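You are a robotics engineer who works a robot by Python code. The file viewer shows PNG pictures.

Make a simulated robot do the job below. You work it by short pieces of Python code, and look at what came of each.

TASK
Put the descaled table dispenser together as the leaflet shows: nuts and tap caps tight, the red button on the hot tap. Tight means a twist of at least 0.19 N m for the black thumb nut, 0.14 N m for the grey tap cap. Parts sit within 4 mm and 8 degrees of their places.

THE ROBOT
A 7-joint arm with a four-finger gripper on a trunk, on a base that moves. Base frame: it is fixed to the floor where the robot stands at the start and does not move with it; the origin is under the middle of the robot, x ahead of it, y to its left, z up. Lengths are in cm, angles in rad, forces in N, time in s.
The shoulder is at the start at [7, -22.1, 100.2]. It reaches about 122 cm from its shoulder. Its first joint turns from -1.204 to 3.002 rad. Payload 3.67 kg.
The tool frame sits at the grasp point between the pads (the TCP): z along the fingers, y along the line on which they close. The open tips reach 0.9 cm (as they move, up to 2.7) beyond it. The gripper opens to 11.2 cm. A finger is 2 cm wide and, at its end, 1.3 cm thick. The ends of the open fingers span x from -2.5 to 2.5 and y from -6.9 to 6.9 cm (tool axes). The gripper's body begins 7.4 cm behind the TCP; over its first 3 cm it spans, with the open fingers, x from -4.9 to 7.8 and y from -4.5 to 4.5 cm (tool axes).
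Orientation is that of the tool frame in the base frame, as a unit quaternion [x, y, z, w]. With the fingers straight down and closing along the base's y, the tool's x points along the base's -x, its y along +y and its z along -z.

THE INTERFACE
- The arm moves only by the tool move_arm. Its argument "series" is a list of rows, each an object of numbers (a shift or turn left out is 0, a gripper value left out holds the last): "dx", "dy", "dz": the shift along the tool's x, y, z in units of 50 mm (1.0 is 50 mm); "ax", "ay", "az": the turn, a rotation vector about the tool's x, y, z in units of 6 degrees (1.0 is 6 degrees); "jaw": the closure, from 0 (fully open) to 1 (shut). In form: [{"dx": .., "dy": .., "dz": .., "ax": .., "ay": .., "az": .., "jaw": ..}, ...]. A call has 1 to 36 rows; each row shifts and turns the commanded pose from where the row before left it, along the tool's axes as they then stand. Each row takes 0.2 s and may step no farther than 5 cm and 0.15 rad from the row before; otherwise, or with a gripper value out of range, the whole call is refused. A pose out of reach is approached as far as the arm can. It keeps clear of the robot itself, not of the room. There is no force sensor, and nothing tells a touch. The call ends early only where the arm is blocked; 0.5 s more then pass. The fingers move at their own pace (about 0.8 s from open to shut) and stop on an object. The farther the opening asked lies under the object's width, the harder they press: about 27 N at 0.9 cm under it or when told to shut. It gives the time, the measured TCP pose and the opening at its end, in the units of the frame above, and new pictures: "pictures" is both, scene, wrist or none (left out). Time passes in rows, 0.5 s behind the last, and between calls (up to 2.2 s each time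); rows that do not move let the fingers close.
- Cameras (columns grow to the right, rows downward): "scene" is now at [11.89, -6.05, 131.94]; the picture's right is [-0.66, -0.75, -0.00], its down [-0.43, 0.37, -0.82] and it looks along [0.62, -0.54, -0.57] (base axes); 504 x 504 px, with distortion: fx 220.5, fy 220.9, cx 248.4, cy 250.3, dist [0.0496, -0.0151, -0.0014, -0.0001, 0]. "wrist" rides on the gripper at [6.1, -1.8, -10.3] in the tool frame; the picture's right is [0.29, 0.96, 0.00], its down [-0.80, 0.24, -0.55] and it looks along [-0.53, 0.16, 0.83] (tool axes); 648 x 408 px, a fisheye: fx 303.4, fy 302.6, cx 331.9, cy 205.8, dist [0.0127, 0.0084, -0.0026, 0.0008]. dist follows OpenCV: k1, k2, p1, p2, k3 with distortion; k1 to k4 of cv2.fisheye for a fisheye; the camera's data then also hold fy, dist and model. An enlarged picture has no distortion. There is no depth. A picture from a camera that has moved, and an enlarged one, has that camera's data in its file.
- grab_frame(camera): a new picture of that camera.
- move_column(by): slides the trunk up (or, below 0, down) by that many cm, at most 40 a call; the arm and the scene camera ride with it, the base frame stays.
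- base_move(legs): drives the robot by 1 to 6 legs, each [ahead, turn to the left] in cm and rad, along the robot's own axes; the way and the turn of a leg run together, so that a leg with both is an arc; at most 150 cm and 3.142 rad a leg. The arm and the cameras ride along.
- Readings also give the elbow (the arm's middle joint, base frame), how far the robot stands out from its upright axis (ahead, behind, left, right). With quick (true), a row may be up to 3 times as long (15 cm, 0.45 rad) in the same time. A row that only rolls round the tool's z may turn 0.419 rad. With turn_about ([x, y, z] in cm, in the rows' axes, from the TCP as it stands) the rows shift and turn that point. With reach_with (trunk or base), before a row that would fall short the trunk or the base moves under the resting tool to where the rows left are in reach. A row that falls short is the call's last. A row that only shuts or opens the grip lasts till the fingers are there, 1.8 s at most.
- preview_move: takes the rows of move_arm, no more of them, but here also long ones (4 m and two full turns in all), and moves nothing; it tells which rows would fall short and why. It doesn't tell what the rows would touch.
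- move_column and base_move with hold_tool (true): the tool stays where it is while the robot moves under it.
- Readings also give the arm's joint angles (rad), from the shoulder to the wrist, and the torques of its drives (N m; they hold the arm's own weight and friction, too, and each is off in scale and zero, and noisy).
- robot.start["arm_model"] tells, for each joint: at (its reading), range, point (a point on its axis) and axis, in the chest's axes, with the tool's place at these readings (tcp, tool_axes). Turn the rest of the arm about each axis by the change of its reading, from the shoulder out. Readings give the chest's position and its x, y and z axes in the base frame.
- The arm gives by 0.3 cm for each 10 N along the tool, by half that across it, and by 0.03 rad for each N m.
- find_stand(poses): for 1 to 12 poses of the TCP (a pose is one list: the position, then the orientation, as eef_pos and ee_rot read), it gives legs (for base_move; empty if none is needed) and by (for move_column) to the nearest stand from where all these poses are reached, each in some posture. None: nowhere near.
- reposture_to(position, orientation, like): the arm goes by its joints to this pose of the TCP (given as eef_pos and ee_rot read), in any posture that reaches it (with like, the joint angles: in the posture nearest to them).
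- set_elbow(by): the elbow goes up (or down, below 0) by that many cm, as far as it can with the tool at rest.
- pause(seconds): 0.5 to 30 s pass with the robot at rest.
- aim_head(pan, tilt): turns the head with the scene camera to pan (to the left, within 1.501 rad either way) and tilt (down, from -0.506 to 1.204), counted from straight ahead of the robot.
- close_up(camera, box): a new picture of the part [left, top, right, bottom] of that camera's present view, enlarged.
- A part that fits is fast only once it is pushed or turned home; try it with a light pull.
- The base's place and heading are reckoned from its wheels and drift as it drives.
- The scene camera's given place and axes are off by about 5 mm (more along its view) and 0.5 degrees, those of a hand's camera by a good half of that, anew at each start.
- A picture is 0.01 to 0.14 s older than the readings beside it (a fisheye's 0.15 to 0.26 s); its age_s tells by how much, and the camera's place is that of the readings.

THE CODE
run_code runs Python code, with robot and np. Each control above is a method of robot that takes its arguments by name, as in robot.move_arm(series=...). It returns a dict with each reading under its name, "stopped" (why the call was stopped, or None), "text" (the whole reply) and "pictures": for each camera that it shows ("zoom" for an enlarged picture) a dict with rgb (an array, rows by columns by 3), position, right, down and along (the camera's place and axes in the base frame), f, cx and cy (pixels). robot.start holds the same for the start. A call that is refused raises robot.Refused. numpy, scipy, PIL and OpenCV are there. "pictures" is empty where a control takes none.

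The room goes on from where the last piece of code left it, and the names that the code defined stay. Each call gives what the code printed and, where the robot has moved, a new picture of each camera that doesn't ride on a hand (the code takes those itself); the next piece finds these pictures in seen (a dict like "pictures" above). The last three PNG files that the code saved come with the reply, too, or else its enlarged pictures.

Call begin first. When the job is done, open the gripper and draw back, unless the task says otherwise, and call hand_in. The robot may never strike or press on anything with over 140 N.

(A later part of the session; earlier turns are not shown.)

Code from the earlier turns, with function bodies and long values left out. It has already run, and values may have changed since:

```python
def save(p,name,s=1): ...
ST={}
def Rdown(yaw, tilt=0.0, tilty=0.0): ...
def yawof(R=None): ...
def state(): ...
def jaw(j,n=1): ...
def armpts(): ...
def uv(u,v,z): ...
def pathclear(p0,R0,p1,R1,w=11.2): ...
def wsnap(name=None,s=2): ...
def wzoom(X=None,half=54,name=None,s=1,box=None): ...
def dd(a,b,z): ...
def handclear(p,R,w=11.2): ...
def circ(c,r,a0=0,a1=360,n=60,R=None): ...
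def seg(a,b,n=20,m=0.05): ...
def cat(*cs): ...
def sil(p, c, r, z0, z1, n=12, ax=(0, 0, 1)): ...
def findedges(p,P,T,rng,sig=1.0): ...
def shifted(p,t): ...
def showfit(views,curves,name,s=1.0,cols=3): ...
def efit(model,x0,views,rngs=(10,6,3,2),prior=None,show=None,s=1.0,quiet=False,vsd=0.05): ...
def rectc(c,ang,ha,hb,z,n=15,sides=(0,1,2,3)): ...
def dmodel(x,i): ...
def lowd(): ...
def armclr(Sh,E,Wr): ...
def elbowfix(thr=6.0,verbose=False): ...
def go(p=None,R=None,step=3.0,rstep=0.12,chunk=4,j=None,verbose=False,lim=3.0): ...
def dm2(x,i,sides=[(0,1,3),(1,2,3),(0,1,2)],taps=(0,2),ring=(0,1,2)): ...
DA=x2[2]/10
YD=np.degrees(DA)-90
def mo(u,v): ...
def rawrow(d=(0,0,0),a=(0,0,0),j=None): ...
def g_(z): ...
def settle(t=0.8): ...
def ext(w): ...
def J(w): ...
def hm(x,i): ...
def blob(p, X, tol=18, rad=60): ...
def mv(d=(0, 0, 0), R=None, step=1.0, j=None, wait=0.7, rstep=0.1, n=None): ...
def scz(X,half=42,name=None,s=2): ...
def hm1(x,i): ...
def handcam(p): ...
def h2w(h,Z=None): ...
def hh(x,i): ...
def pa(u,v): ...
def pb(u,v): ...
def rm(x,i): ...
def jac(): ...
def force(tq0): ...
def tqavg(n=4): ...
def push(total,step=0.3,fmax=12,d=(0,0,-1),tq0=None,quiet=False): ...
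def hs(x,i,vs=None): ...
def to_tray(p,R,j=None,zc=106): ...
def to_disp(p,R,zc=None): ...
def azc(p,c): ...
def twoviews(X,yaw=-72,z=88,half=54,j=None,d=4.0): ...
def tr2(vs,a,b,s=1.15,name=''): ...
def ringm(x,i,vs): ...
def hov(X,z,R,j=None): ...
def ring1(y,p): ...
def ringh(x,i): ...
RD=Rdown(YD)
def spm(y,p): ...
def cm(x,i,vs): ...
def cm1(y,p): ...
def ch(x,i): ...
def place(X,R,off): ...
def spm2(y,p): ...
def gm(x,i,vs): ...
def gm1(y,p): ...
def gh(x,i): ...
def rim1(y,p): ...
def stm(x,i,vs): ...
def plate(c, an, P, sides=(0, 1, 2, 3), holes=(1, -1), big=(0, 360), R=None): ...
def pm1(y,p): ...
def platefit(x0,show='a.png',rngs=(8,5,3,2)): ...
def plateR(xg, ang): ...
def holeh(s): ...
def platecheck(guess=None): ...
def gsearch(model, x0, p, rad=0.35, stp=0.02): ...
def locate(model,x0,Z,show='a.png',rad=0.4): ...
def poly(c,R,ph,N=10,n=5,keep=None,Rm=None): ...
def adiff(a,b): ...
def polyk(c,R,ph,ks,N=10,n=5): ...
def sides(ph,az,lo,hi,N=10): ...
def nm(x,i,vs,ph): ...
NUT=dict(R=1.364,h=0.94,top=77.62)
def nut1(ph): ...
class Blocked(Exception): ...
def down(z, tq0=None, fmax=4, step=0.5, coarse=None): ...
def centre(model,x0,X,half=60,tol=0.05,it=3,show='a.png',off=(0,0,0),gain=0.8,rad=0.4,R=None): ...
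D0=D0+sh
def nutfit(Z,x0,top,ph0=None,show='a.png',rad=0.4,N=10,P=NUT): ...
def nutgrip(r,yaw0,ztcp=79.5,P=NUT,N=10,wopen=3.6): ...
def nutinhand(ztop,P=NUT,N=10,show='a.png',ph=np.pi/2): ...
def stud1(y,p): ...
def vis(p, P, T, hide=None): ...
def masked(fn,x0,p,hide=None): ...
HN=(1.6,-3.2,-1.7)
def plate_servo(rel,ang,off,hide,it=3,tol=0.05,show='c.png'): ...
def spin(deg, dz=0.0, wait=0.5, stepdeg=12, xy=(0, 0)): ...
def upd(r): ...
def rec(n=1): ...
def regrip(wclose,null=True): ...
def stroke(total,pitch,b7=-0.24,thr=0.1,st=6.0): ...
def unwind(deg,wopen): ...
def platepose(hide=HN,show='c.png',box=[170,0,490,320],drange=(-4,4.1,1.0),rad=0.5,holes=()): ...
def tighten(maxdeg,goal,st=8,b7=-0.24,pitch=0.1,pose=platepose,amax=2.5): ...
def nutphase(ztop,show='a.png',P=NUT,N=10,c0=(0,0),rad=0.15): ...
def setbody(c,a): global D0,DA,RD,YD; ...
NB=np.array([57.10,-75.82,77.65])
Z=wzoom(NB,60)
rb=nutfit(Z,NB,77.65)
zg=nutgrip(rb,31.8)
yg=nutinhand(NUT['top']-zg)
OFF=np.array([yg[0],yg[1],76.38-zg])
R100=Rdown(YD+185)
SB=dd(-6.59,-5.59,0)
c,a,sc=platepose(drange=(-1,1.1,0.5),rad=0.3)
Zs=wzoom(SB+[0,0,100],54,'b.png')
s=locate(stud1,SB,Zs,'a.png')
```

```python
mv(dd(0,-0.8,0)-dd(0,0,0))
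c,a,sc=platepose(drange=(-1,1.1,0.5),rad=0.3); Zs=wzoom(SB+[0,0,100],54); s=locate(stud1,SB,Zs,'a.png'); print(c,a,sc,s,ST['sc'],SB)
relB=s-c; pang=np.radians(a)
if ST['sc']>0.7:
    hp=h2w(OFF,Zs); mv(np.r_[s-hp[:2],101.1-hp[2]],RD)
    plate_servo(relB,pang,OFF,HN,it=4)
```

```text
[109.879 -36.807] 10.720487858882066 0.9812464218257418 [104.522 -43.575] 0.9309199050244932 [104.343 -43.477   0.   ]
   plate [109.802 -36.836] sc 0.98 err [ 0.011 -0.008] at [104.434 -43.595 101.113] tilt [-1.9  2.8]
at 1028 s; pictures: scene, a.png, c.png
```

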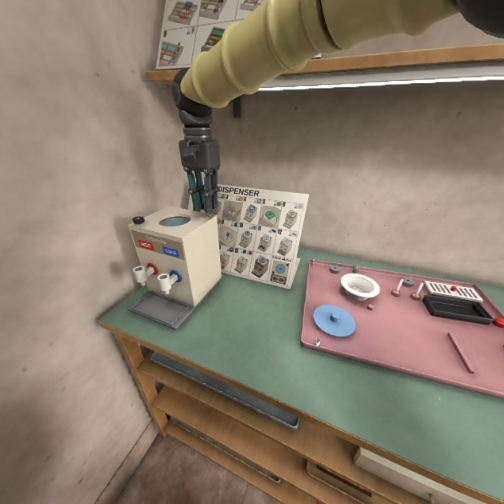

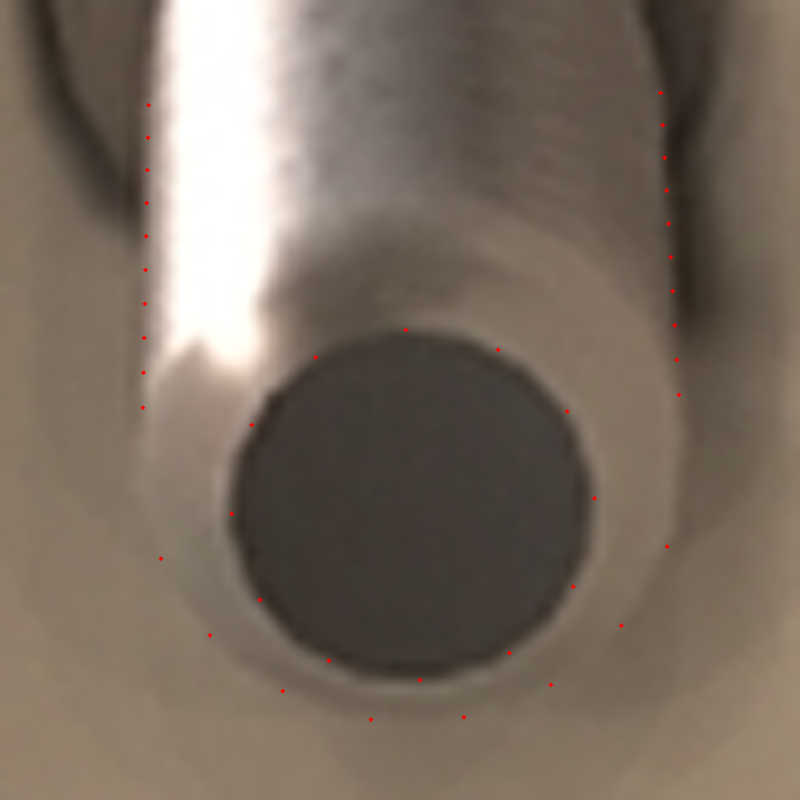

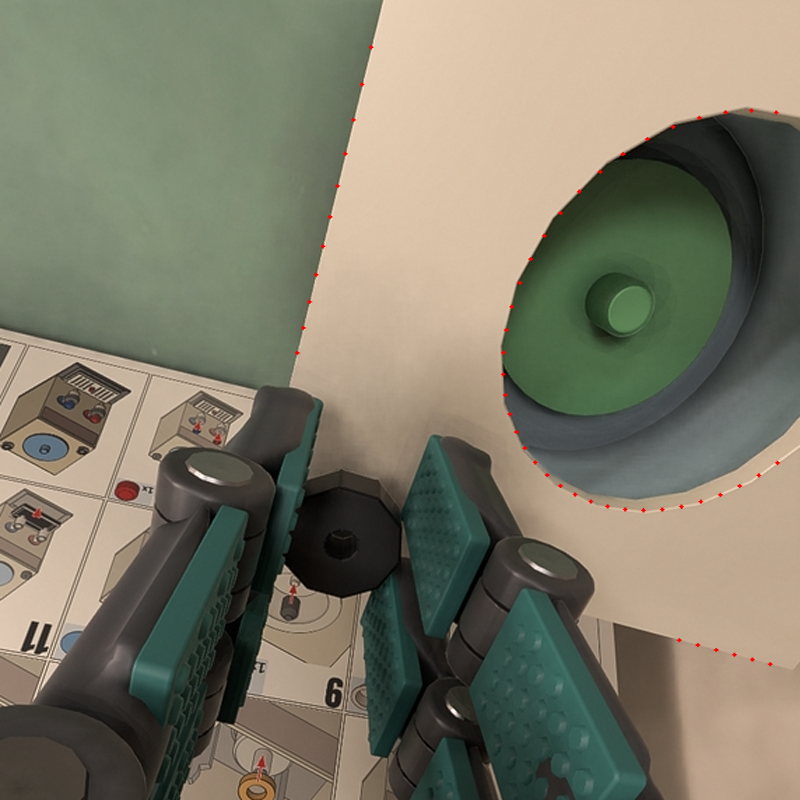

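```python
tq0=push(1.8,0.2,3); plate_servo(relB,pang,OFF,HN,it=0)
```

```text
cmd 0.20 went 0.27 p [104.43 -43.46 104.06] F [0.5 0.1 0. ] M [-0.04  0.07  0.01] w 2.42
  cmd 0.40 went 0.37 p [104.5  -43.44 103.96] F [-0.  -0.1  0. ] M [ 0.   -0.03 -0.  ] w 2.42
  cmd 0.60 went 0.70 p [104.51 -43.47 103.63] F [-0.2 -0.1  0.2] M [ 0.01 -0.05 -0.  ] w 2.42
  cmd 0.80 went 0.74 p [104.48 -43.48 103.59] F [ 0.4  0.4 -0.3] M [-0.04  0.06  0.01] w 2.42
  cmd 1.00 went 0.99 p [104.52 -43.52 103.34] F [1.2 0.9 0.2] M [-0.14  0.06  0.01] w 2.42
  cmd 1.20 went 1.19 p [104.31 -43.39 103.14] F [ 0.3  1.6 -0.4] M [-0.02  0.08  0.  ] w 2.42
  cmd 1.40 went 1.28 p [104.37 -43.56 103.05] F [ 0.7  3.6 -0.5] M [0.02 0.01 0.01] w 2.42
  cmd 1.60 went 1.67 p [104.45 -43.48 102.66] F [0.5 3.5 0.5] M [0.06 0.05 0.04] w 2.42
  cmd 1.80 went 1.67 p [104.45 -43.48 102.66] F [ 2.5  2.  -4.9] M [-0.03 -0.14  0.  ] w 2.42
   plate [109.762 -36.768] sc 0.97 err [-0.03   0.099] at [104.435 -43.634  99.518] tilt [-3.5 -2.4]
at 1039 s; pictures: scene, c.png
```

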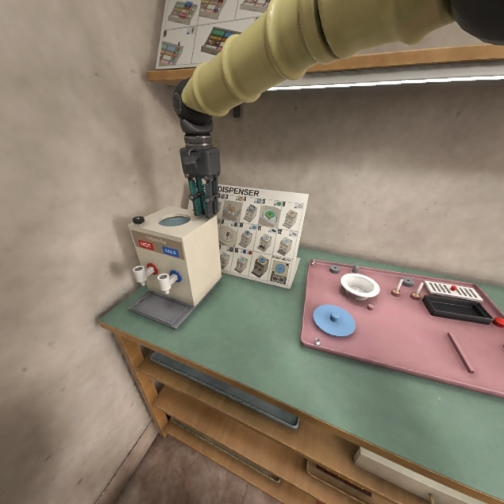

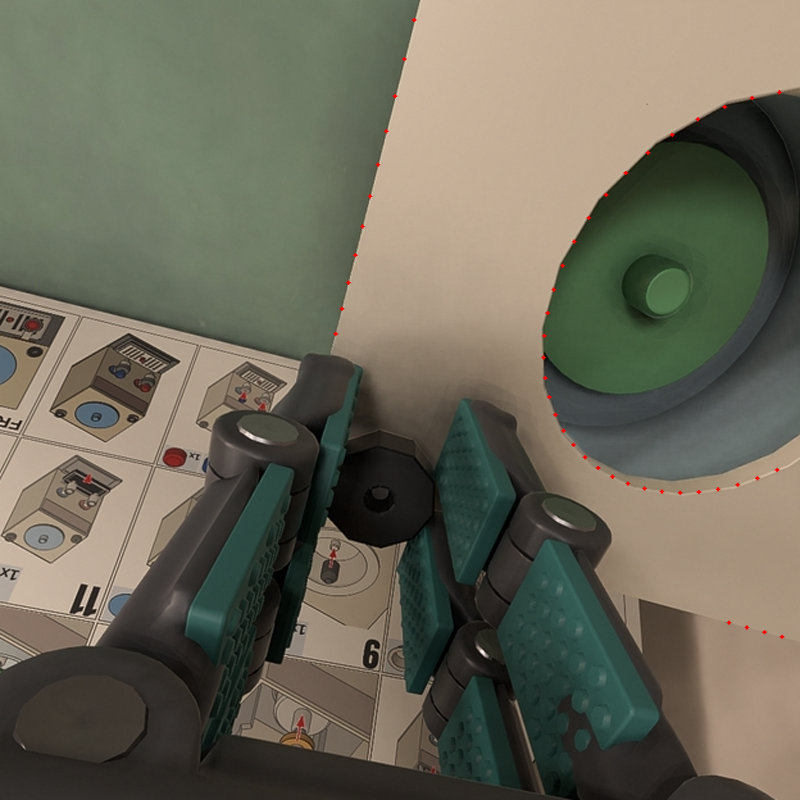

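```python
def clr():
    P,t=armpts(); return armclr(P[1],P[3],P[5])
def unwind(deg,wopen):
    t=tqavg(2); p=ST['p'].copy(); jaw(J(wopen)); settle(0.5); print('  released dF',force(t)[:3].round(1),'dp',ST['p']-p); rec(2)
    n=int(np.ceil(deg/24)); cm=99
    for i in range(n):
        spin(-deg/n,wait=0.6 if i==n-1 else 0); rec(1); cm=min(cm,clr())
        if cm<3: raise RuntimeError('arm near something')
    return cm
def recentre(ztopw,ztcp,P=NUT,N=10,tol=0.045):
    for it in range(3):
        o=nutphase(ztopw-ST['p'][2],P=P,N=N,rad=0.3); e=(h2w([*o[0],0])-ST['p'])[:2]; dz=ztcp-ST['p'][2] if it==0 and abs(ztcp-ST['p'][2])>0.12 else 0
        print('  nut in hand',o[0],'lag %.1f sc %.2f'%(o[1],o[3]),'z',ST['p'][2])
        if (np.linalg.norm(e)<tol and abs(o[1])<2 and dz==0) or it==2: break
        if abs(o[1])>=2: spin(-o[1],wait=0)
        mv(np.r_[0.8*e,dz])
mv([-0.03,-0.03,0])
upd(robot.move_arm(series=[rawrow((0,0,0.004),(0,0,6))]*12,turn_about=[-0.13,0.02,0])); settle(0.5); state()
print(unwind(252,3.8)); recentre(100.92,102.5)
t=regrip(2.8); mv([0,0,-0.12]); dn,hit=stroke(252,0.1,st=12); print(unwind(252,3.8)); recentre(100.85,102.5)
```

```text
t 1043.1 p [104.54 -43.6  102.68] yaw -151.15 zaxis [-0.003 -0.005 -1.   ] w 2.42 
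  q [ 2.639 -0.192  0.62   1.346 -0.157 -1.283  2.25 ] tq [ 34.49  16.     4.29 -18.35   0.95   0.98  -0.21] elbow [61.48, -25.07, 135.01] chest [53.82, 9.67, 92.14]
  released dF [-5.3 -2.3  2.1] dp [ 0.06  0.24 -0.15]
5.38226491213784
  nut in hand [-0.028  0.155] lag -0.4 sc 0.94 z 102.55
  nut in hand [-0.033  0.161] lag -0.3 sc 0.94 z 102.55
  nut in hand [-0.023 -0.041] lag -0.1 sc 0.96 z 102.54
  grip w 2.4 F [-1.7 -0.2 -0.6] t7 base -0.24 now -0.21
  turned 252 yaw -151.3 p [104.42 -43.68 102.53] w 2.4 t7 [-0.16 -0.08 -0.08 -0.06 -0.07 -0.12 -0.12 -0.15 -0.11 -0.13  0.   -0.05 -0.07 -0.01 -0.05 -0.07 -0.08  0.03 -0.08 -0.07 -0.09]
  released dF [3.4 2.9 0. ] dp [-0.02  0.   -0.07]
5.438237751312899
  nut in hand [-0.035 -0.019] lag 0.4 sc 0.91 z 102.42
at 1087 s; pictures: scene, a.png
```

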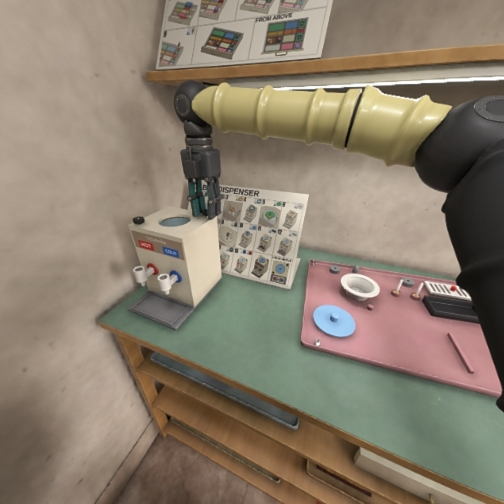

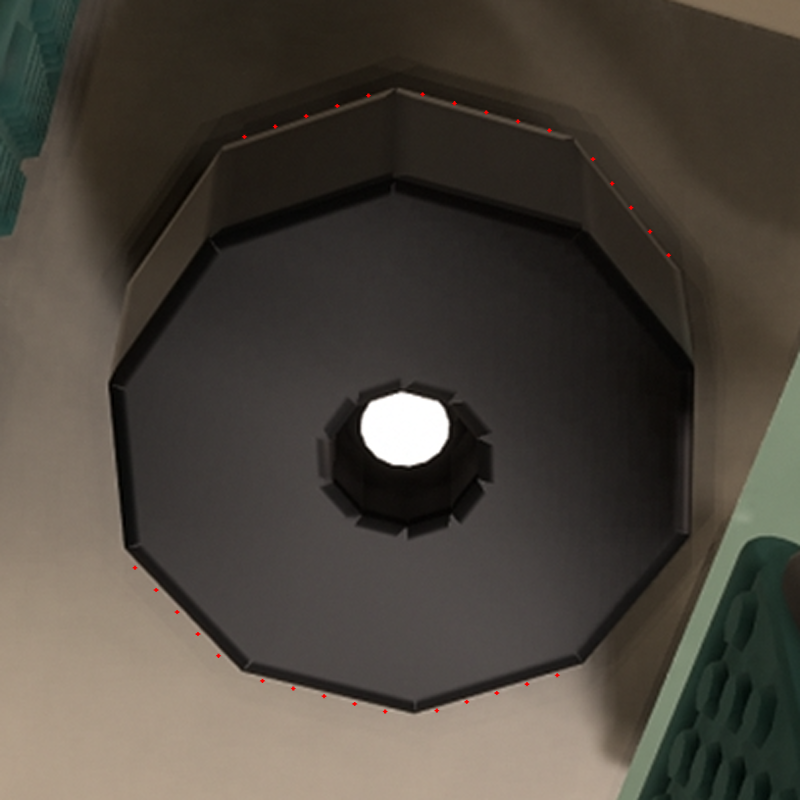

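```python
for k in range(4):
    t=regrip(2.8); dn,hit=stroke(252,0.1,st=12)
    if hit: break
    print(unwind(252,3.8)); recentre(100.85-0.07*(k+1),102.45-0.04*k)
print(platepose(drange=(-3,3.1,1),rad=0.5))
```

```text
grip w 2.4 F [-0.9 -0.5 -0.6] t7 base -0.26 now -0.22
  turned 252 yaw -151.4 p [104.5  -43.61 102.3 ] w 2.4 t7 [ 0.01 -0.09 -0.05 -0.14 -0.14  0.03 -0.01 -0.07 -0.12 -0.11 -0.06  0.04 -0.11  0.03 -0.12 -0.1  -0.04 -0.06 -0.01 -0.01 -0.11]
  released dF [ 2.   3.2 -4.7] dp [-0.07 -0.11  0.06]
5.389404616322823
  nut in hand [-0.144  0.016] lag 0.7 sc 0.89 z 102.35
  nut in hand [0.035 0.012] lag 0.8 sc 0.95 z 102.42
  grip w 2.4 F [-1.1  1.2  0. ] t7 base -0.27 now -0.23
  turned 252 yaw -151.5 p [104.54 -43.64 102.23] w 2.4 t7 [-0.02 -0.11  0.05 -0.23 -0.03 -0.1  -0.03 -0.02 -0.02 -0.01 -0.01  0.03  0.05 -0.04  0.01 -0.07 -0.02 -0.07  0.04 -0.07 -0.04]
  released dF [ 3.2  3.  -2.4] dp [-0.22 -0.15  0.21]
5.330284247772161
  nut in hand [ 0.049 -0.109] lag 1.2 sc 0.92 z 102.33
  nut in hand [ 0.078 -0.013] lag 0.9 sc 0.96 z 102.52
  nut in hand [-0.038  0.04 ] lag 0.9 sc 0.95 z 102.5
  grip w 2.35 F [ 3.6  0.7 -0.1] t7 base -0.25 now -0.24
  eased F [-1.9  2.3 -1.2]
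  turned 252 yaw -151.9 p [104.47 -43.69 102.34] w 2.35 t7 [-0.06 -0.14  0.03 -0.16 -0.06 -0.08 -0.09 -0.11 -0.07 -0.11 -0.03 -0.06 -0.07 -0.16 -0.12 -0.1  -0.1  -0.06  0.02  0.03 -0.05]
  released dF [-1.4  1.9 -4.7] dp [-0.05  0.04  0.06]
5.372062278897332
  nut in hand [-0.029  0.026] lag 0.9 sc 0.93 z 102.51
  nut in hand [-0.056 -0.038] lag 1.0 sc 0.90 z 102.33
  nut in hand [0.004 0.007] lag 1.0 sc 0.94 z 102.4
  grip w 2.38 F [-0.5 -0.3 -0.3] t7 base -0.25 now -0.23
  turned 252 yaw -151.8 p [104.38 -43.75 102.31] w 2.38 t7 [-0.03 -0.08  0.02 -0.07  0.01 -0.09 -0.12 -0.17  0.03 -0.04 -0.07 -0.05 -0.04 -0.06 -0.03  0.   -0.1  -0.11 -0.03 -0.01 -0.06]
  released dF [-0.2  1.3 -3.2] dp [0.08 0.08 0.08]
5.403904580194077
  nut in hand [0.028 0.038] lag 1.3 sc 0.93 z 102.29
  nut in hand [0.044 0.027] lag 0.3 sc 0.95 z 102.29
  nut in hand [-0.035 -0.048] lag 1.3 sc 0.97 z 102.39
(array([109.764, -36.857]), np.float64(10.871463371615146), np.float64(0.9516763347423209))
at 1216 s; pictures: scene, a.png, c.png
```

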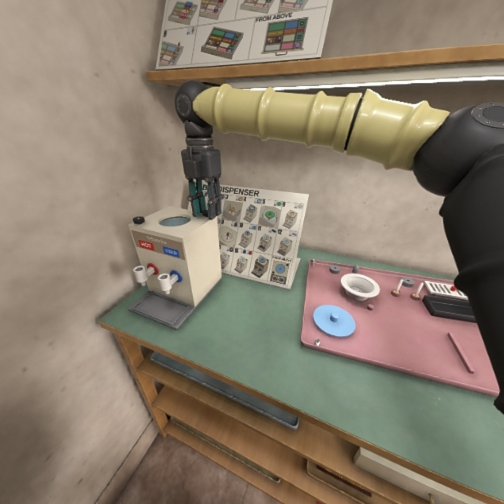

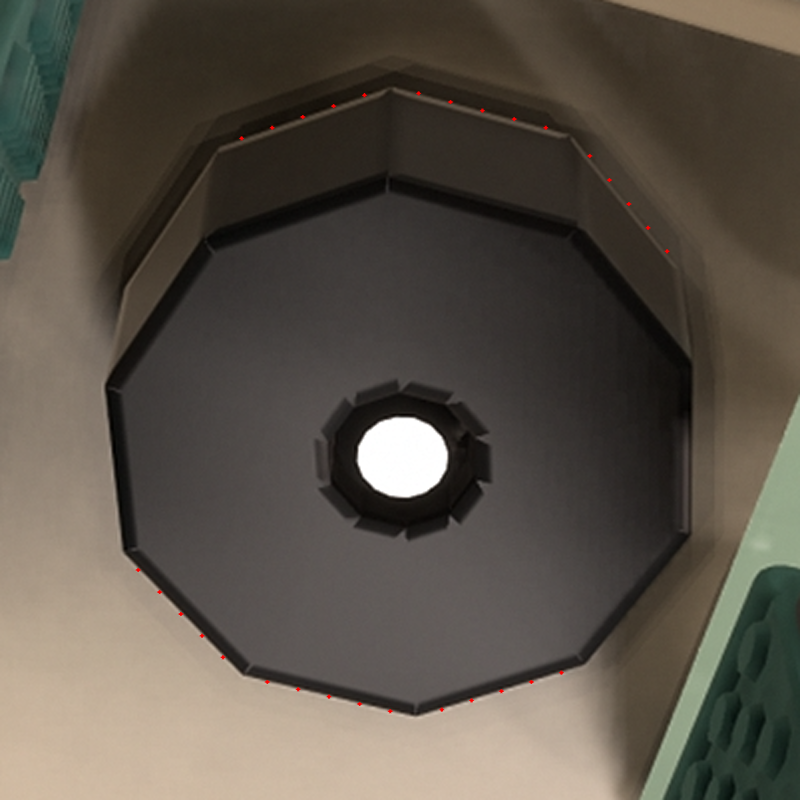

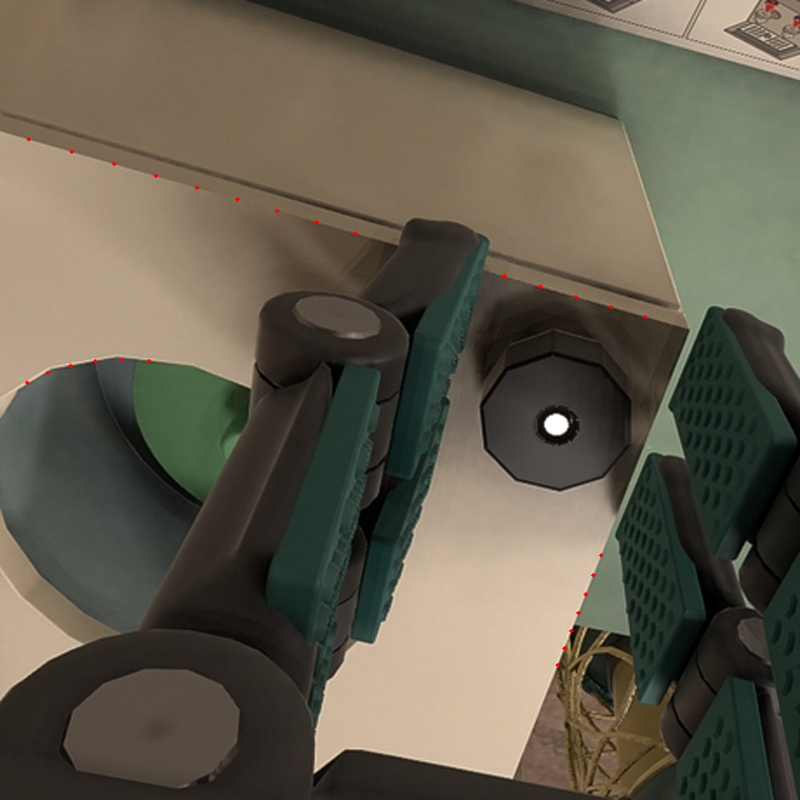

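```python
def final(maxdeg,zt,st=7,P=NUT,N=10,goal=0.3,lagmax=4.0,pitch=0.1):
    done=0
    while done<maxdeg:
        spin(st,pitch*st/360,wait=0); done+=st; d0=ST['tq'][6]+0.24; d=[round(upd(robot.pause(seconds=0.5))['joint torques'][6]+0.24,2) for k in range(2)]; o=nutphase(zt,P=P,N=N)
        print('yaw %.1f'%yawof(),'t7 %.2f'%d0,d,'w',ST['w'],'lag %.1f part %.1f'%(o[1],o[2]),o[0],'%.2f'%o[3])
        if np.mean(d)>goal or o[1]>lagmax: return True
    return False
t=regrip(2.8); print(final(245,100.6-ST['p'][2]))
```

```text
grip w 2.38 F [ 0.6  0.5 -0.2] t7 base -0.23 now -0.28
yaw 93.2 t7 -0.01 [-0.03, -0.02] w 2.38 lag -0.2 part 20.9 [-0.029 -0.004] 0.91
yaw 85.9 t7 -0.06 [0.04, 0.02] w 2.38 lag 0.3 part 14.3 [-0.026  0.   ] 0.92
yaw 79.2 t7 0.03 [-0.02, -0.06] w 2.38 lag -0.1 part 7.1 [-0.028 -0.003] 0.93
yaw 71.9 t7 -0.02 [0.02, -0.02] w 2.38 lag 0.3 part 0.2 [-0.029  0.003] 0.91
yaw 64.8 t7 0.05 [-0.02, -0.04] w 2.38 lag 0.1 part 29.0 [-0.028 -0.003] 0.90
yaw 58.2 t7 -0.01 [-0.05, -0.03] w 2.38 lag -0.1 part 22.1 [-0.031 -0.005] 0.86
yaw 50.9 t7 0.00 [-0.06, -0.04] w 2.38 lag -0.4 part 14.5 [-0.03  -0.013] 0.79
yaw 44.0 t7 -0.10 [0.06, 0.04] w 2.38 lag 1.0 part 8.9 [-0.022 -0.008] 0.77
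yaw 37.1 t7 -0.07 [0.06, -0.03] w 2.38 lag 1.1 part 2.2 [-0.02  -0.006] 0.73
yaw 30.4 t7 0.00 [0.1, 0.05] w 2.38 lag 1.2 part 31.5 [-0.019 -0.005] 0.74
yaw 23.2 t7 0.03 [0.09, 0.02] w 2.38 lag 1.4 part 24.5 [0.015 0.002] 0.72
yaw 16.2 t7 0.02 [-0.04, -0.02] w 2.38 lag 2.0 part 18.1 [0.013 0.008] 0.72
yaw 8.9 t7 0.10 [0.02, 0.06] w 2.38 lag 1.8 part 10.8 [0.018 0.004] 0.72
yaw 2.1 t7 0.02 [0.04, -0.03] w 2.38 lag 1.4 part 3.5 [-0.014  0.001] 0.71
yaw -5.0 t7 0.10 [0.06, 0.1] w 2.38 lag -1.5 part 29.5 [-0.027 -0.02 ] 0.71
yaw -11.9 t7 0.03 [0.1, 0.11] w 2.38 lag 5.2 part 29.3 [-0.029 -0.053] 0.68
True
at 1244 s; pictures: scene, a.png
```

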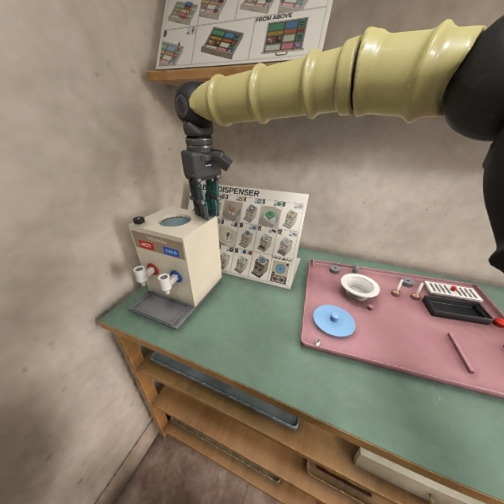

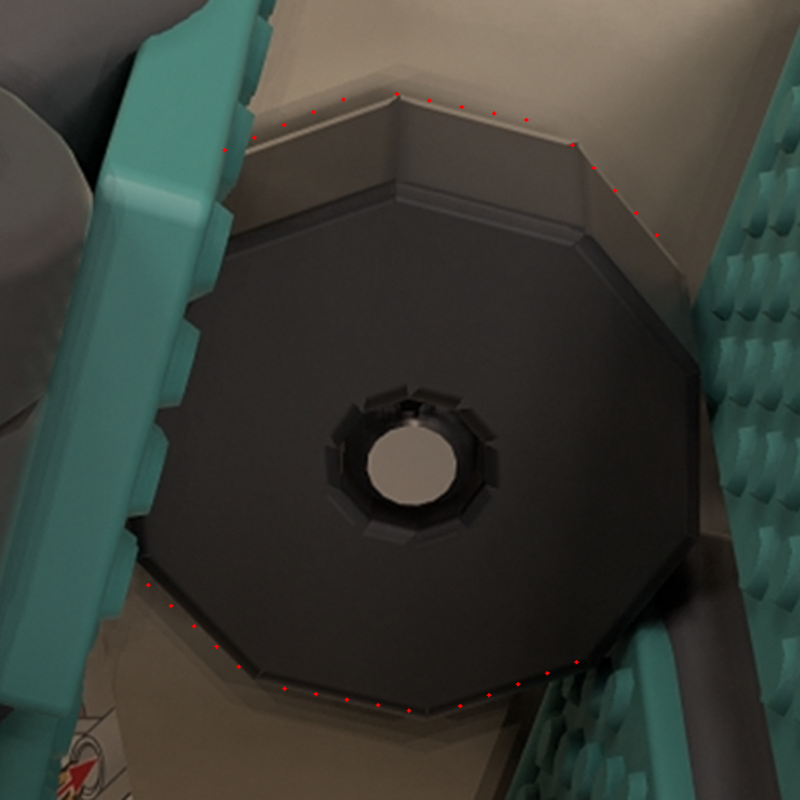

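```python
def final(maxdeg,zt,st=7,P=NUT,N=10,goal=0.3,lagmax=4.5,pitch=0.1):
    done=0; nl=0
    while done<maxdeg:
        spin(st,pitch*st/360,wait=0); done+=st; d0=ST['tq'][6]+0.24; d=[round(upd(robot.pause(seconds=0.5))['joint torques'][6]+0.24,2) for k in range(2)]; o=nutphase(zt,P=P,N=N,rad=0.1)
        print('yaw %.1f'%yawof(),'t7 %.2f'%d0,d,'w',ST['w'],'lag %.1f part %.1f'%(o[1],o[2]),o[0],'%.2f'%o[3])
        nl=nl+1 if o[1]>lagmax else 0
        if np.mean(d)>goal or nl>=2: return True
    return False
print(final(140,100.6-ST['p'][2]))
```

```text
yaw -19.0 t7 0.12 [0.1, 0.07] w 2.38 lag 1.2 part 18.2 [-0.034 -0.031] 0.62
yaw -26.0 t7 -0.05 [0.02, 0.0] w 2.38 lag 2.0 part 12.0 [-0.055 -0.079] 0.66
yaw -33.0 t7 0.10 [0.13, 0.12] w 2.38 lag 1.5 part 4.4 [-0.053 -0.071] 0.72
yaw -40.0 t7 0.09 [0.11, 0.08] w 2.38 lag -0.7 part 31.3 [-0.034 -0.025] 0.68
yaw -47.0 t7 0.16 [0.07, 0.06] w 2.38 lag 1.6 part 26.6 [-0.051 -0.068] 0.73
yaw -53.8 t7 0.17 [0.12, 0.11] w 2.38 lag -4.2 part 14.0 [-0.055 -0.015] 0.79
yaw -60.9 t7 0.21 [0.16, 0.1] w 2.38 lag -1.1 part 9.9 [-0.038 -0.031] 0.80
yaw -67.7 t7 0.25 [0.16, 0.06] w 2.38 lag 2.1 part 6.4 [-0.046 -0.019] 0.82
yaw -74.7 t7 0.19 [0.15, 0.12] w 2.38 lag 2.1 part 35.3 [-0.043 -0.021] 0.88
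yaw -81.8 t7 0.22 [0.16, 0.12] w 2.38 lag 2.8 part 29.0 [-0.039 -0.019] 0.85
yaw -88.7 t7 0.25 [0.15, 0.11] w 2.38 lag 2.9 part 22.2 [-0.037 -0.017] 0.84
yaw -95.9 t7 0.31 [0.19, 0.1] w 2.38 lag 2.9 part 14.9 [-0.037 -0.018] 0.84
yaw -102.8 t7 0.27 [0.19, 0.05] w 2.38 lag 3.6 part 8.8 [-0.031 -0.019] 0.84
yaw -109.8 t7 0.33 [0.17, 0.14] w 2.38 lag 3.7 part 1.9 [-0.029 -0.016] 0.87
yaw -116.8 t7 0.36 [0.2, 0.17] w 2.38 lag 3.9 part 31.0 [-0.03  -0.016] 0.86
yaw -123.9 t7 0.28 [0.19, 0.06] w 2.38 lag 4.3 part 24.4 [-0.038 -0.015] 0.89
yaw -130.5 t7 0.35 [0.2, 0.16] w 2.38 lag 4.8 part 18.3 [-0.04  -0.017] 0.91
yaw -137.8 t7 0.36 [0.25, 0.13] w 2.38 lag 5.4 part 11.6 [-0.046 -0.016] 0.91
True
at 1272 s; pictures: scene, a.png
```

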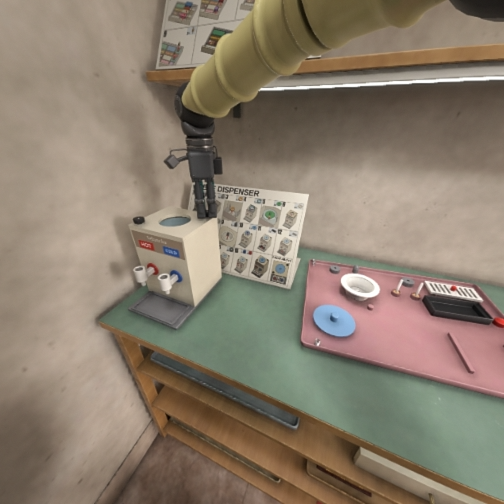

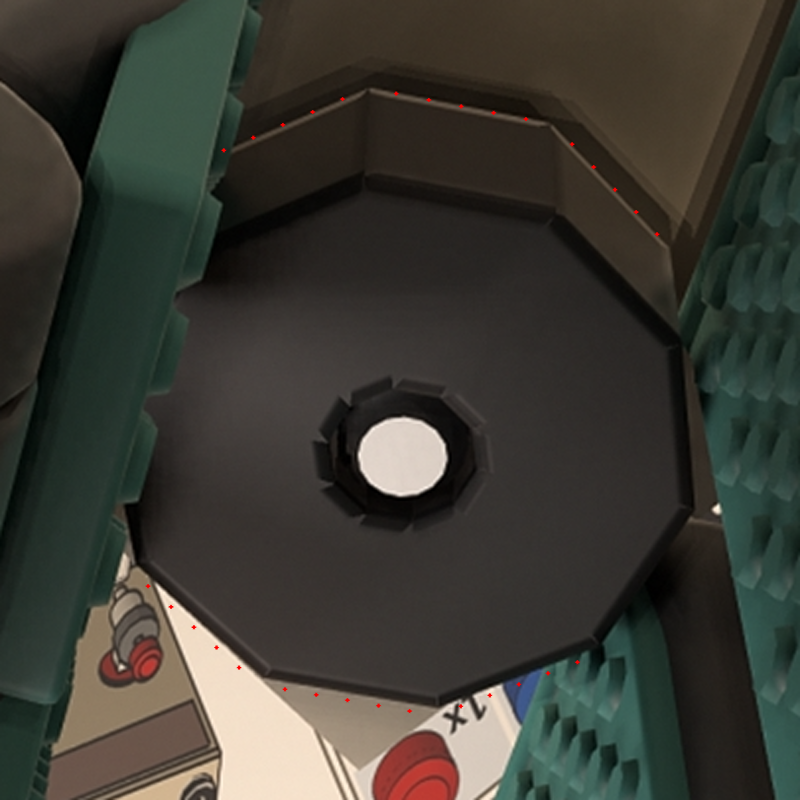

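```python
import inspect
state()
```

```text
t 1271.8 p [104.42 -43.72 102.24] yaw -137.80 zaxis [ 0.     0.004 -1.   ] w 2.38 
  q [ 2.581 -0.12   0.724  1.353 -0.288 -1.297  2.107] tq [ 37.05  16.78   3.76 -18.22   0.01  -0.1   -0.11] elbow [59.45, -28.75, 134.0] chest [53.9, 9.58, 92.01]
at 1272 s; pictures: none, as the robot has not moved
```

```python
print(unwind(144,3.8)); recentre(100.6,102.35); regrip(2.8)
o=nutphase(100.6-ST['p'][2]); print(o,yawof())
final(56,100.6-ST['p'][2],st=7,goal=0.36,lagmax=7)
state()
```

```text
released dF [-0.3  1.3  0.9] dp [0.06 0.1  0.  ]
5.436430403505458
  nut in hand [-0.001 -0.037] lag 5.4 sc 0.66 z 102.27
  nut in hand [ 0.051 -0.1  ] lag 0.1 sc 0.68 z 102.21
  nut in hand [-0.07   0.053] lag 4.1 sc 0.71 z 102.38
  grip w 2.36 F [-1.1 -0.1  0.1] t7 base -0.24 now -0.27
(array([-0.029, -0.009]), np.float64(0.1247794538961557), np.float64(11.480993313030769), np.float64(0.6637111387831969)) 11.364057516007131
yaw 4.8 t7 0.30 [0.11, 0.19] w 2.39 lag 5.8 part 10.6 [-0.025  0.014] 0.63
yaw -2.2 t7 0.37 [0.23, 0.11] w 2.39 lag 6.0 part 3.8 [-0.042 -0.059] 0.64
yaw -9.3 t7 0.23 [0.18, 0.15] w 2.44 lag 7.4 part 34.1 [-0.096 -0.029] 0.59
yaw -16.1 t7 0.35 [0.24, 0.18] w 2.44 lag 11.5 part 31.3 [-0.041 -0.001] 0.63
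t 1293.8 p [104.42 -43.73 102.3 ] yaw -16.10 zaxis [ 0.002  0.002 -1.   ] w 2.44 
  q [ 2.323  0.072  1.152  1.353 -0.761 -1.471  0.29 ] tq [ 44.42  11.61  11.44 -17.05  -1.05   0.34  -0.06] elbow [56.29, -41.58, 126.5] chest [53.76, 9.64, 92.12]
at 1294 s; pictures: scene, a.png
```

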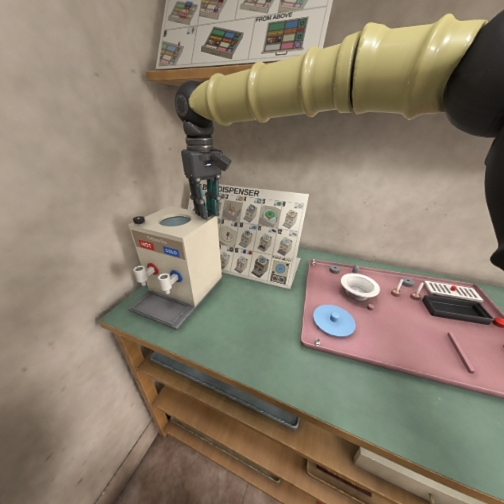

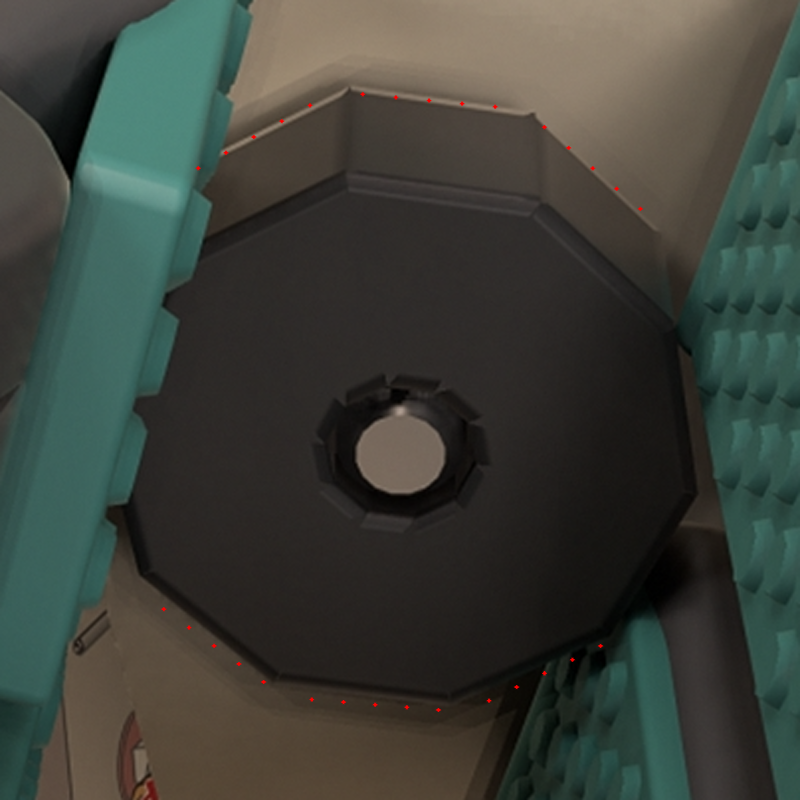

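```python
print(ST['pc'],np.degrees(ST['pa']))
print(platepose(hide=(1.6,-3.2,-1.7),box=[140,0,540,400],drange=(-14,6.1,1.0),rad=1.0))
W=wsnap('b.png',2)
```

```text
[109.764 -36.857] 10.871463371615146
(array([109.74 , -36.975]), np.float64(10.81817837374965), np.float64(0.9304203084327874))
at 1294 s; pictures: c.png, b.png
```

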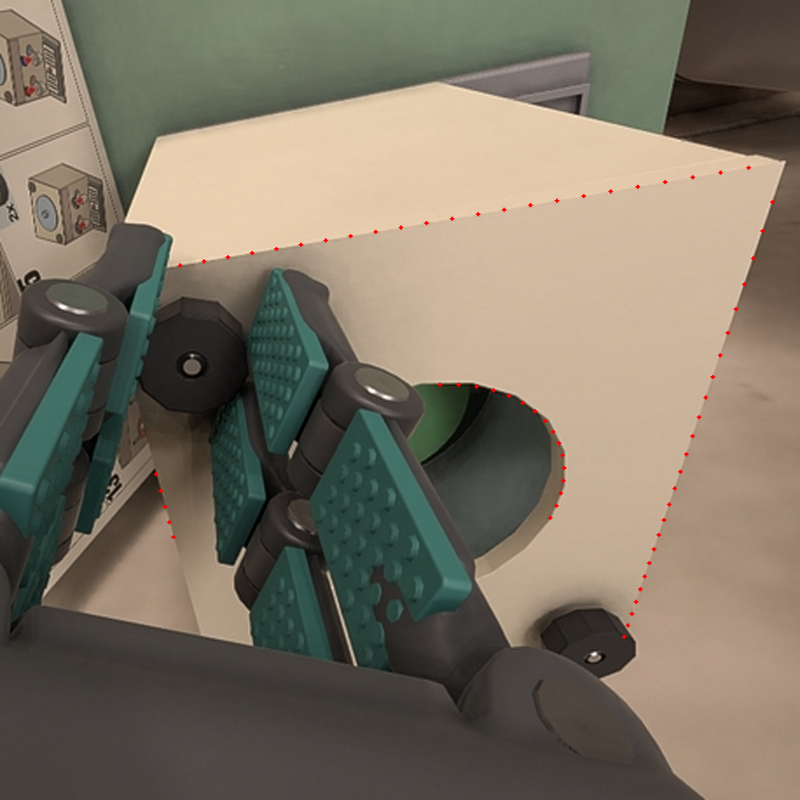

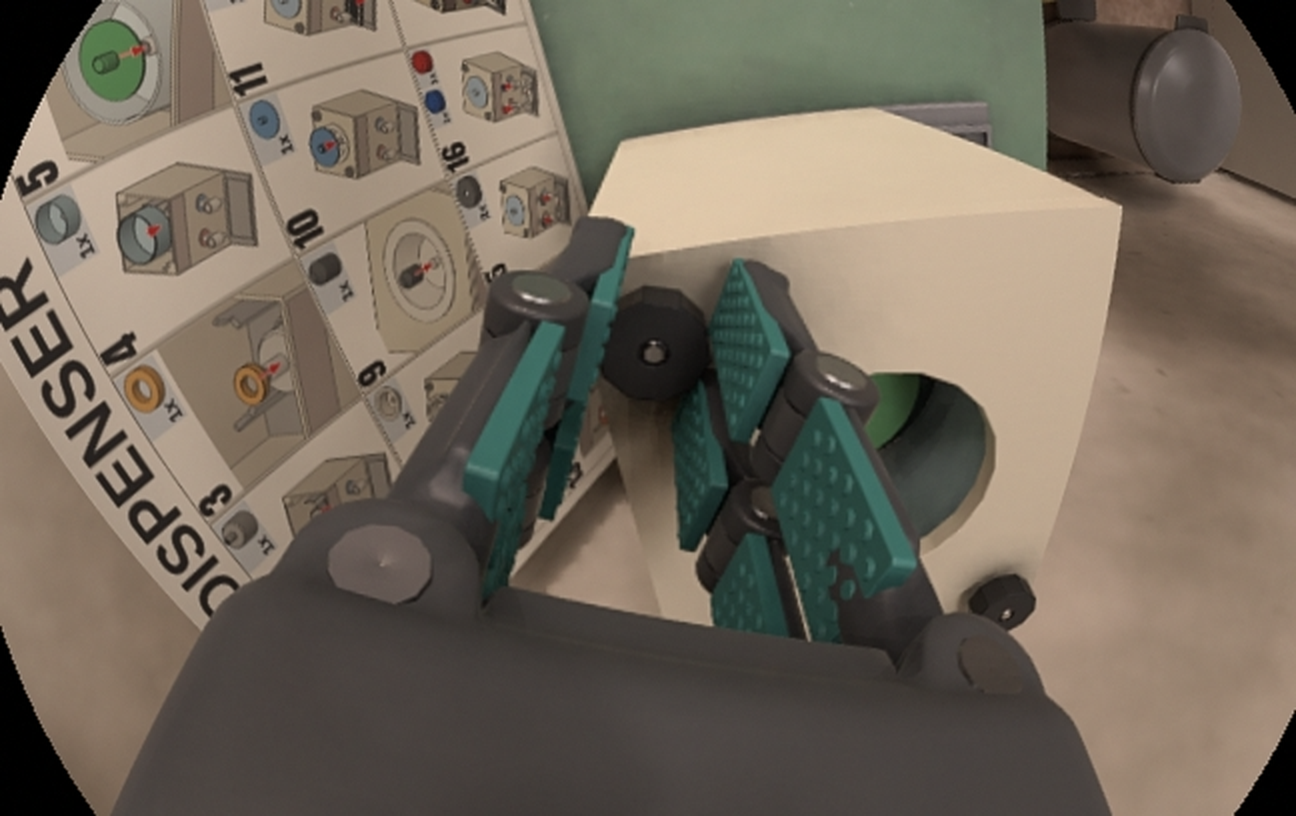

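```python
zt=100.6-ST['p'][2]
for k in range(8):
    spin(4,0,wait=0); d0=ST['tq'][6]+0.24; d=[round(upd(robot.pause(seconds=0.5))['joint torques'][6]+0.24,2) for k in range(3)]; o=nutphase(zt,rad=0.1)
    print('yaw %.1f'%yawof(),'t7 %.2f'%d0,d,'w',ST['w'],'lag %.1f part %.1f'%(o[1],o[2]),o[0],'%.2f'%o[3])
```

```text
yaw -20.0 t7 0.44 [0.24, 0.11, 0.17] w 2.44 lag 5.1 part 21.1 [-0.08 -0.02] 0.67
yaw -24.3 t7 0.34 [0.2, 0.11, 0.12] w 2.44 lag 9.4 part 21.1 [-0.059 -0.068] 0.64
yaw -28.2 t7 0.42 [0.25, 0.17, 0.09] w 2.47 lag 11.3 part 19.1 [-0.098 -0.022] 0.70
yaw -32.0 t7 0.35 [0.28, 0.22, 0.2] w 2.47 lag 13.2 part 17.1 [-0.095 -0.022] 0.70
yaw -36.6 t7 0.17 [0.12, 0.14, 0.01] w 2.39 lag 16.5 part 15.9 [-0.099 -0.02 ] 0.69
yaw -40.3 t7 0.34 [0.28, 0.16, 0.13] w 2.39 lag -16.3 part 15.4 [-0.046 -0.063] 0.63
yaw -44.0 t7 0.47 [0.28, 0.19, 0.06] w 2.39 lag 17.3 part 9.3 [-0.058 -0.056] 0.66
yaw -48.3 t7 0.33 [0.27, 0.18, 0.2] w 2.44 lag -15.7 part 8.0 [-0.06  -0.006] 0.67
at 1310 s; pictures: scene, a.png
```

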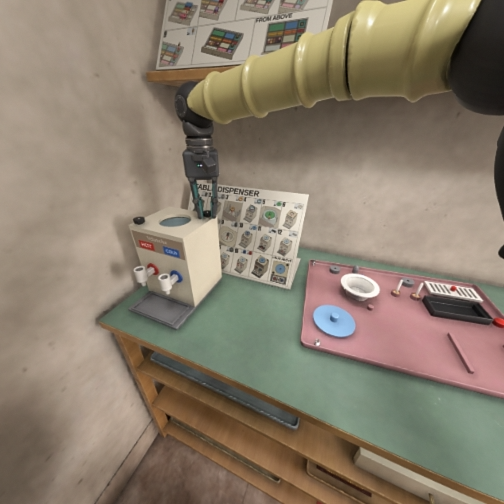

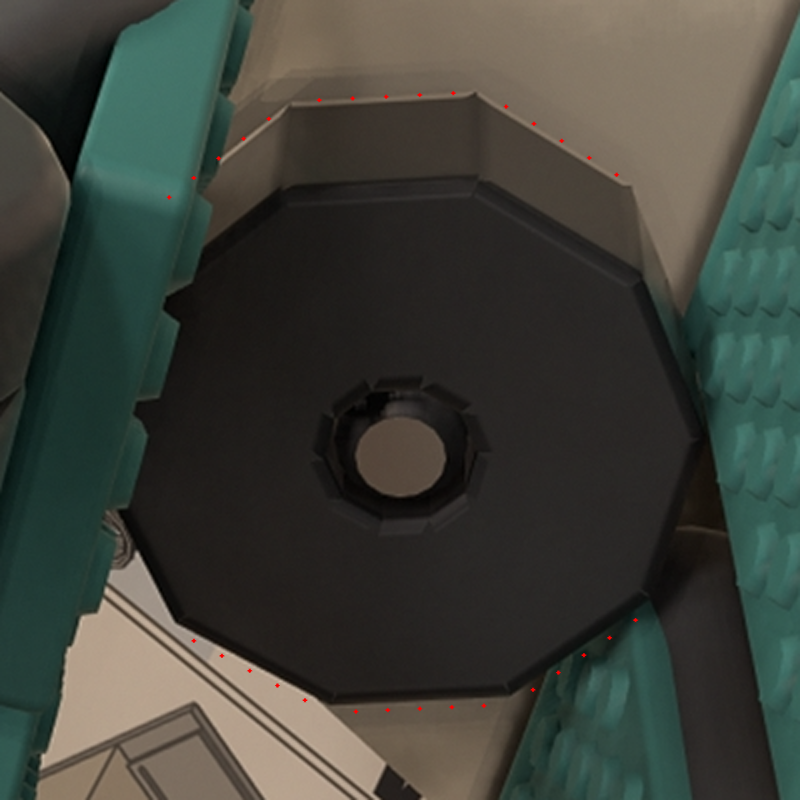

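```python
zt=100.6-ST['p'][2]
for k in range(10):
    spin(6,0,wait=0); d0=ST['tq'][6]+0.24; d=[round(upd(robot.pause(seconds=0.5))['joint torques'][6]+0.24,2) for k in range(2)]; o=nutphase(zt,rad=0.1)
    print('yaw %.1f'%yawof(),'t7 %.2f'%d0,d,'w',ST['w'],'lag %.1f part %.1f'%(o[1],o[2]),o[0],'%.2f'%o[3])
print(platepose(hide=(1.6,-3.2,-1.7),box=[140,0,540,400],drange=(-14,6.1,1.0),rad=1.0))
```

```text
yaw -53.0 t7 0.97 [0.93, 0.92] w 2.44 lag 16.9 part 35.9 [-0.052 -0.025] 0.72
yaw -60.7 t7 0.10 [0.11, 0.06] w 2.39 lag -6.1 part 5.2 [-0.035 -0.041] 0.74
yaw -66.3 t7 0.27 [0.2, 0.23] w 2.39 lag -0.3 part 5.4 [-0.073 -0.016] 0.86
yaw -71.9 t7 0.43 [0.33, 0.36] w 2.39 lag 5.3 part 5.4 [-0.078 -0.016] 0.77
yaw -77.8 t7 0.52 [0.5, 0.46] w 2.51 lag 5.6 part 35.8 [-0.1   -0.021] 0.82
yaw -84.3 t7 0.16 [0.19, 0.17] w 2.4 lag 17.0 part 4.6 [-0.1    0.012] 0.81
yaw -89.4 t7 0.80 [0.74, 0.7] w 2.43 lag -13.8 part 4.8 [-0.062 -0.021] 0.80
yaw -96.6 t7 0.01 [0.02, 0.04] w 2.39 lag -2.8 part 8.6 [-0.056  0.036] 0.74
yaw -102.0 t7 0.24 [0.21, 0.14] w 2.35 lag 3.6 part 9.5 [-0.108  0.043] 0.80
yaw -108.1 t7 0.38 [0.34, 0.25] w 2.39 lag 4.8 part 4.7 [-0.07  -0.023] 0.78
(array([109.835, -36.968]), np.float64(9.923937732777036), np.float64(0.9382818674477729))
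at 1326 s; pictures: scene, a.png, c.png
```

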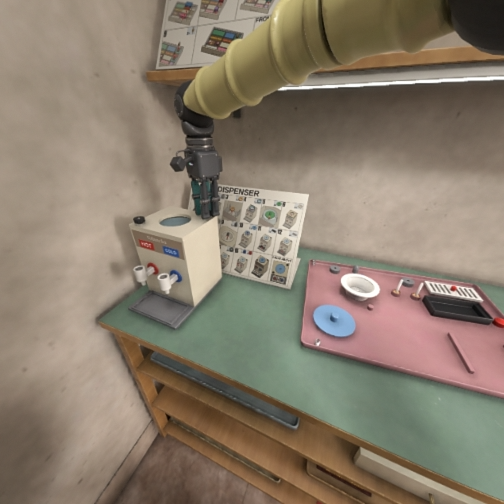

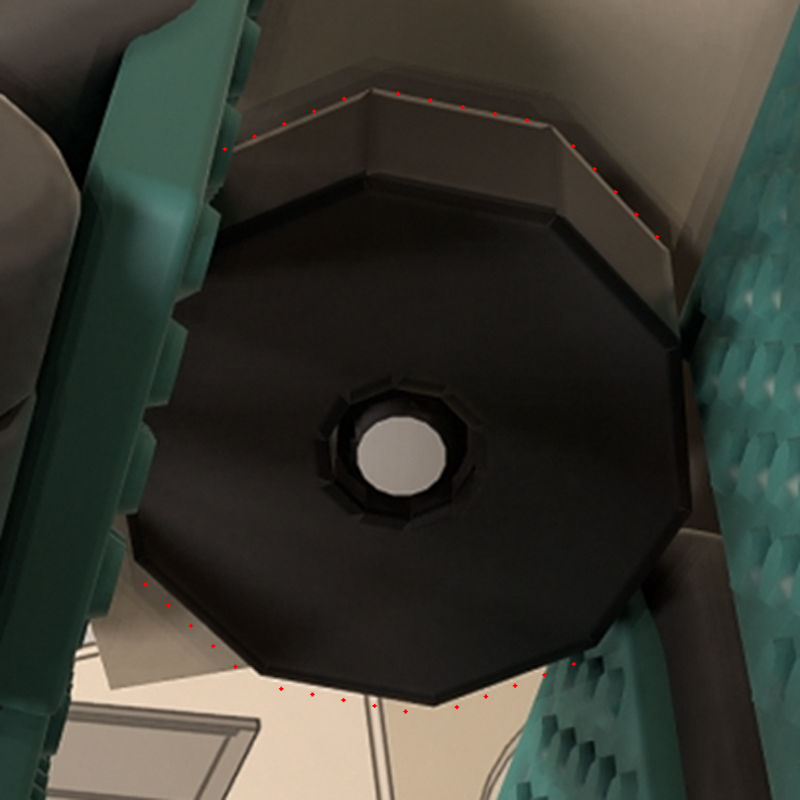

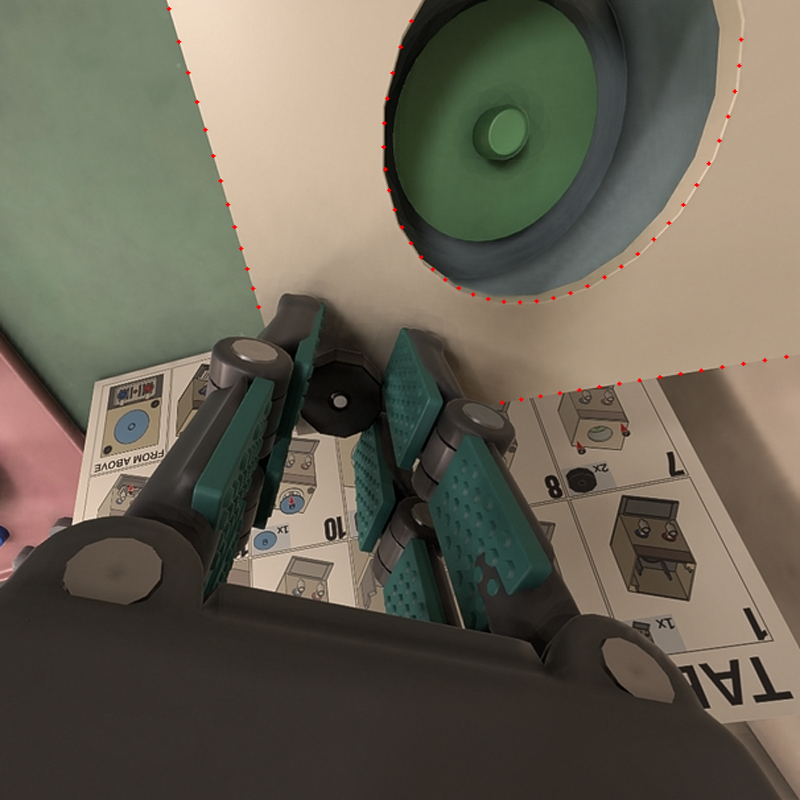

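```python
spin(-3); jaw(J(3.8)); settle(0.6); mv([0,0,3.5]); state()
c,a,sc=platepose(hide=None,box=[140,0,540,400]); print(c,a,sc); setbody(c,a)
print(dd(6.59,5.59,100.6), pathclear(ST['p'],ST['R'],dd(6.59,5.59,105.8),Rdown(20),3.8), clr())
```

```text
t 1330.5 p [104.34 -43.78 105.83] yaw -105.37 zaxis [-0.008  0.004 -1.   ] w 3.75 
  q [ 2.529 -0.054  0.859  1.297 -0.426 -1.401  1.627] tq [ 38.53  14.54   7.06 -17.06   0.08   0.17  -0.25] elbow [58.07, -32.03, 132.92] chest [53.76, 9.58, 92.25]
[109.778 -36.916] 9.875400486464432 0.964744163632744
[115.312 -30.279 100.6  ] {'disp': 2.8, 'tap': 13.1, 'leaf': 13.5, 'shelf': 4.4, 'wall': 6.8, 'tray': 26.3} 4.717305326948477
at 1330 s; pictures: scene, c.png
```

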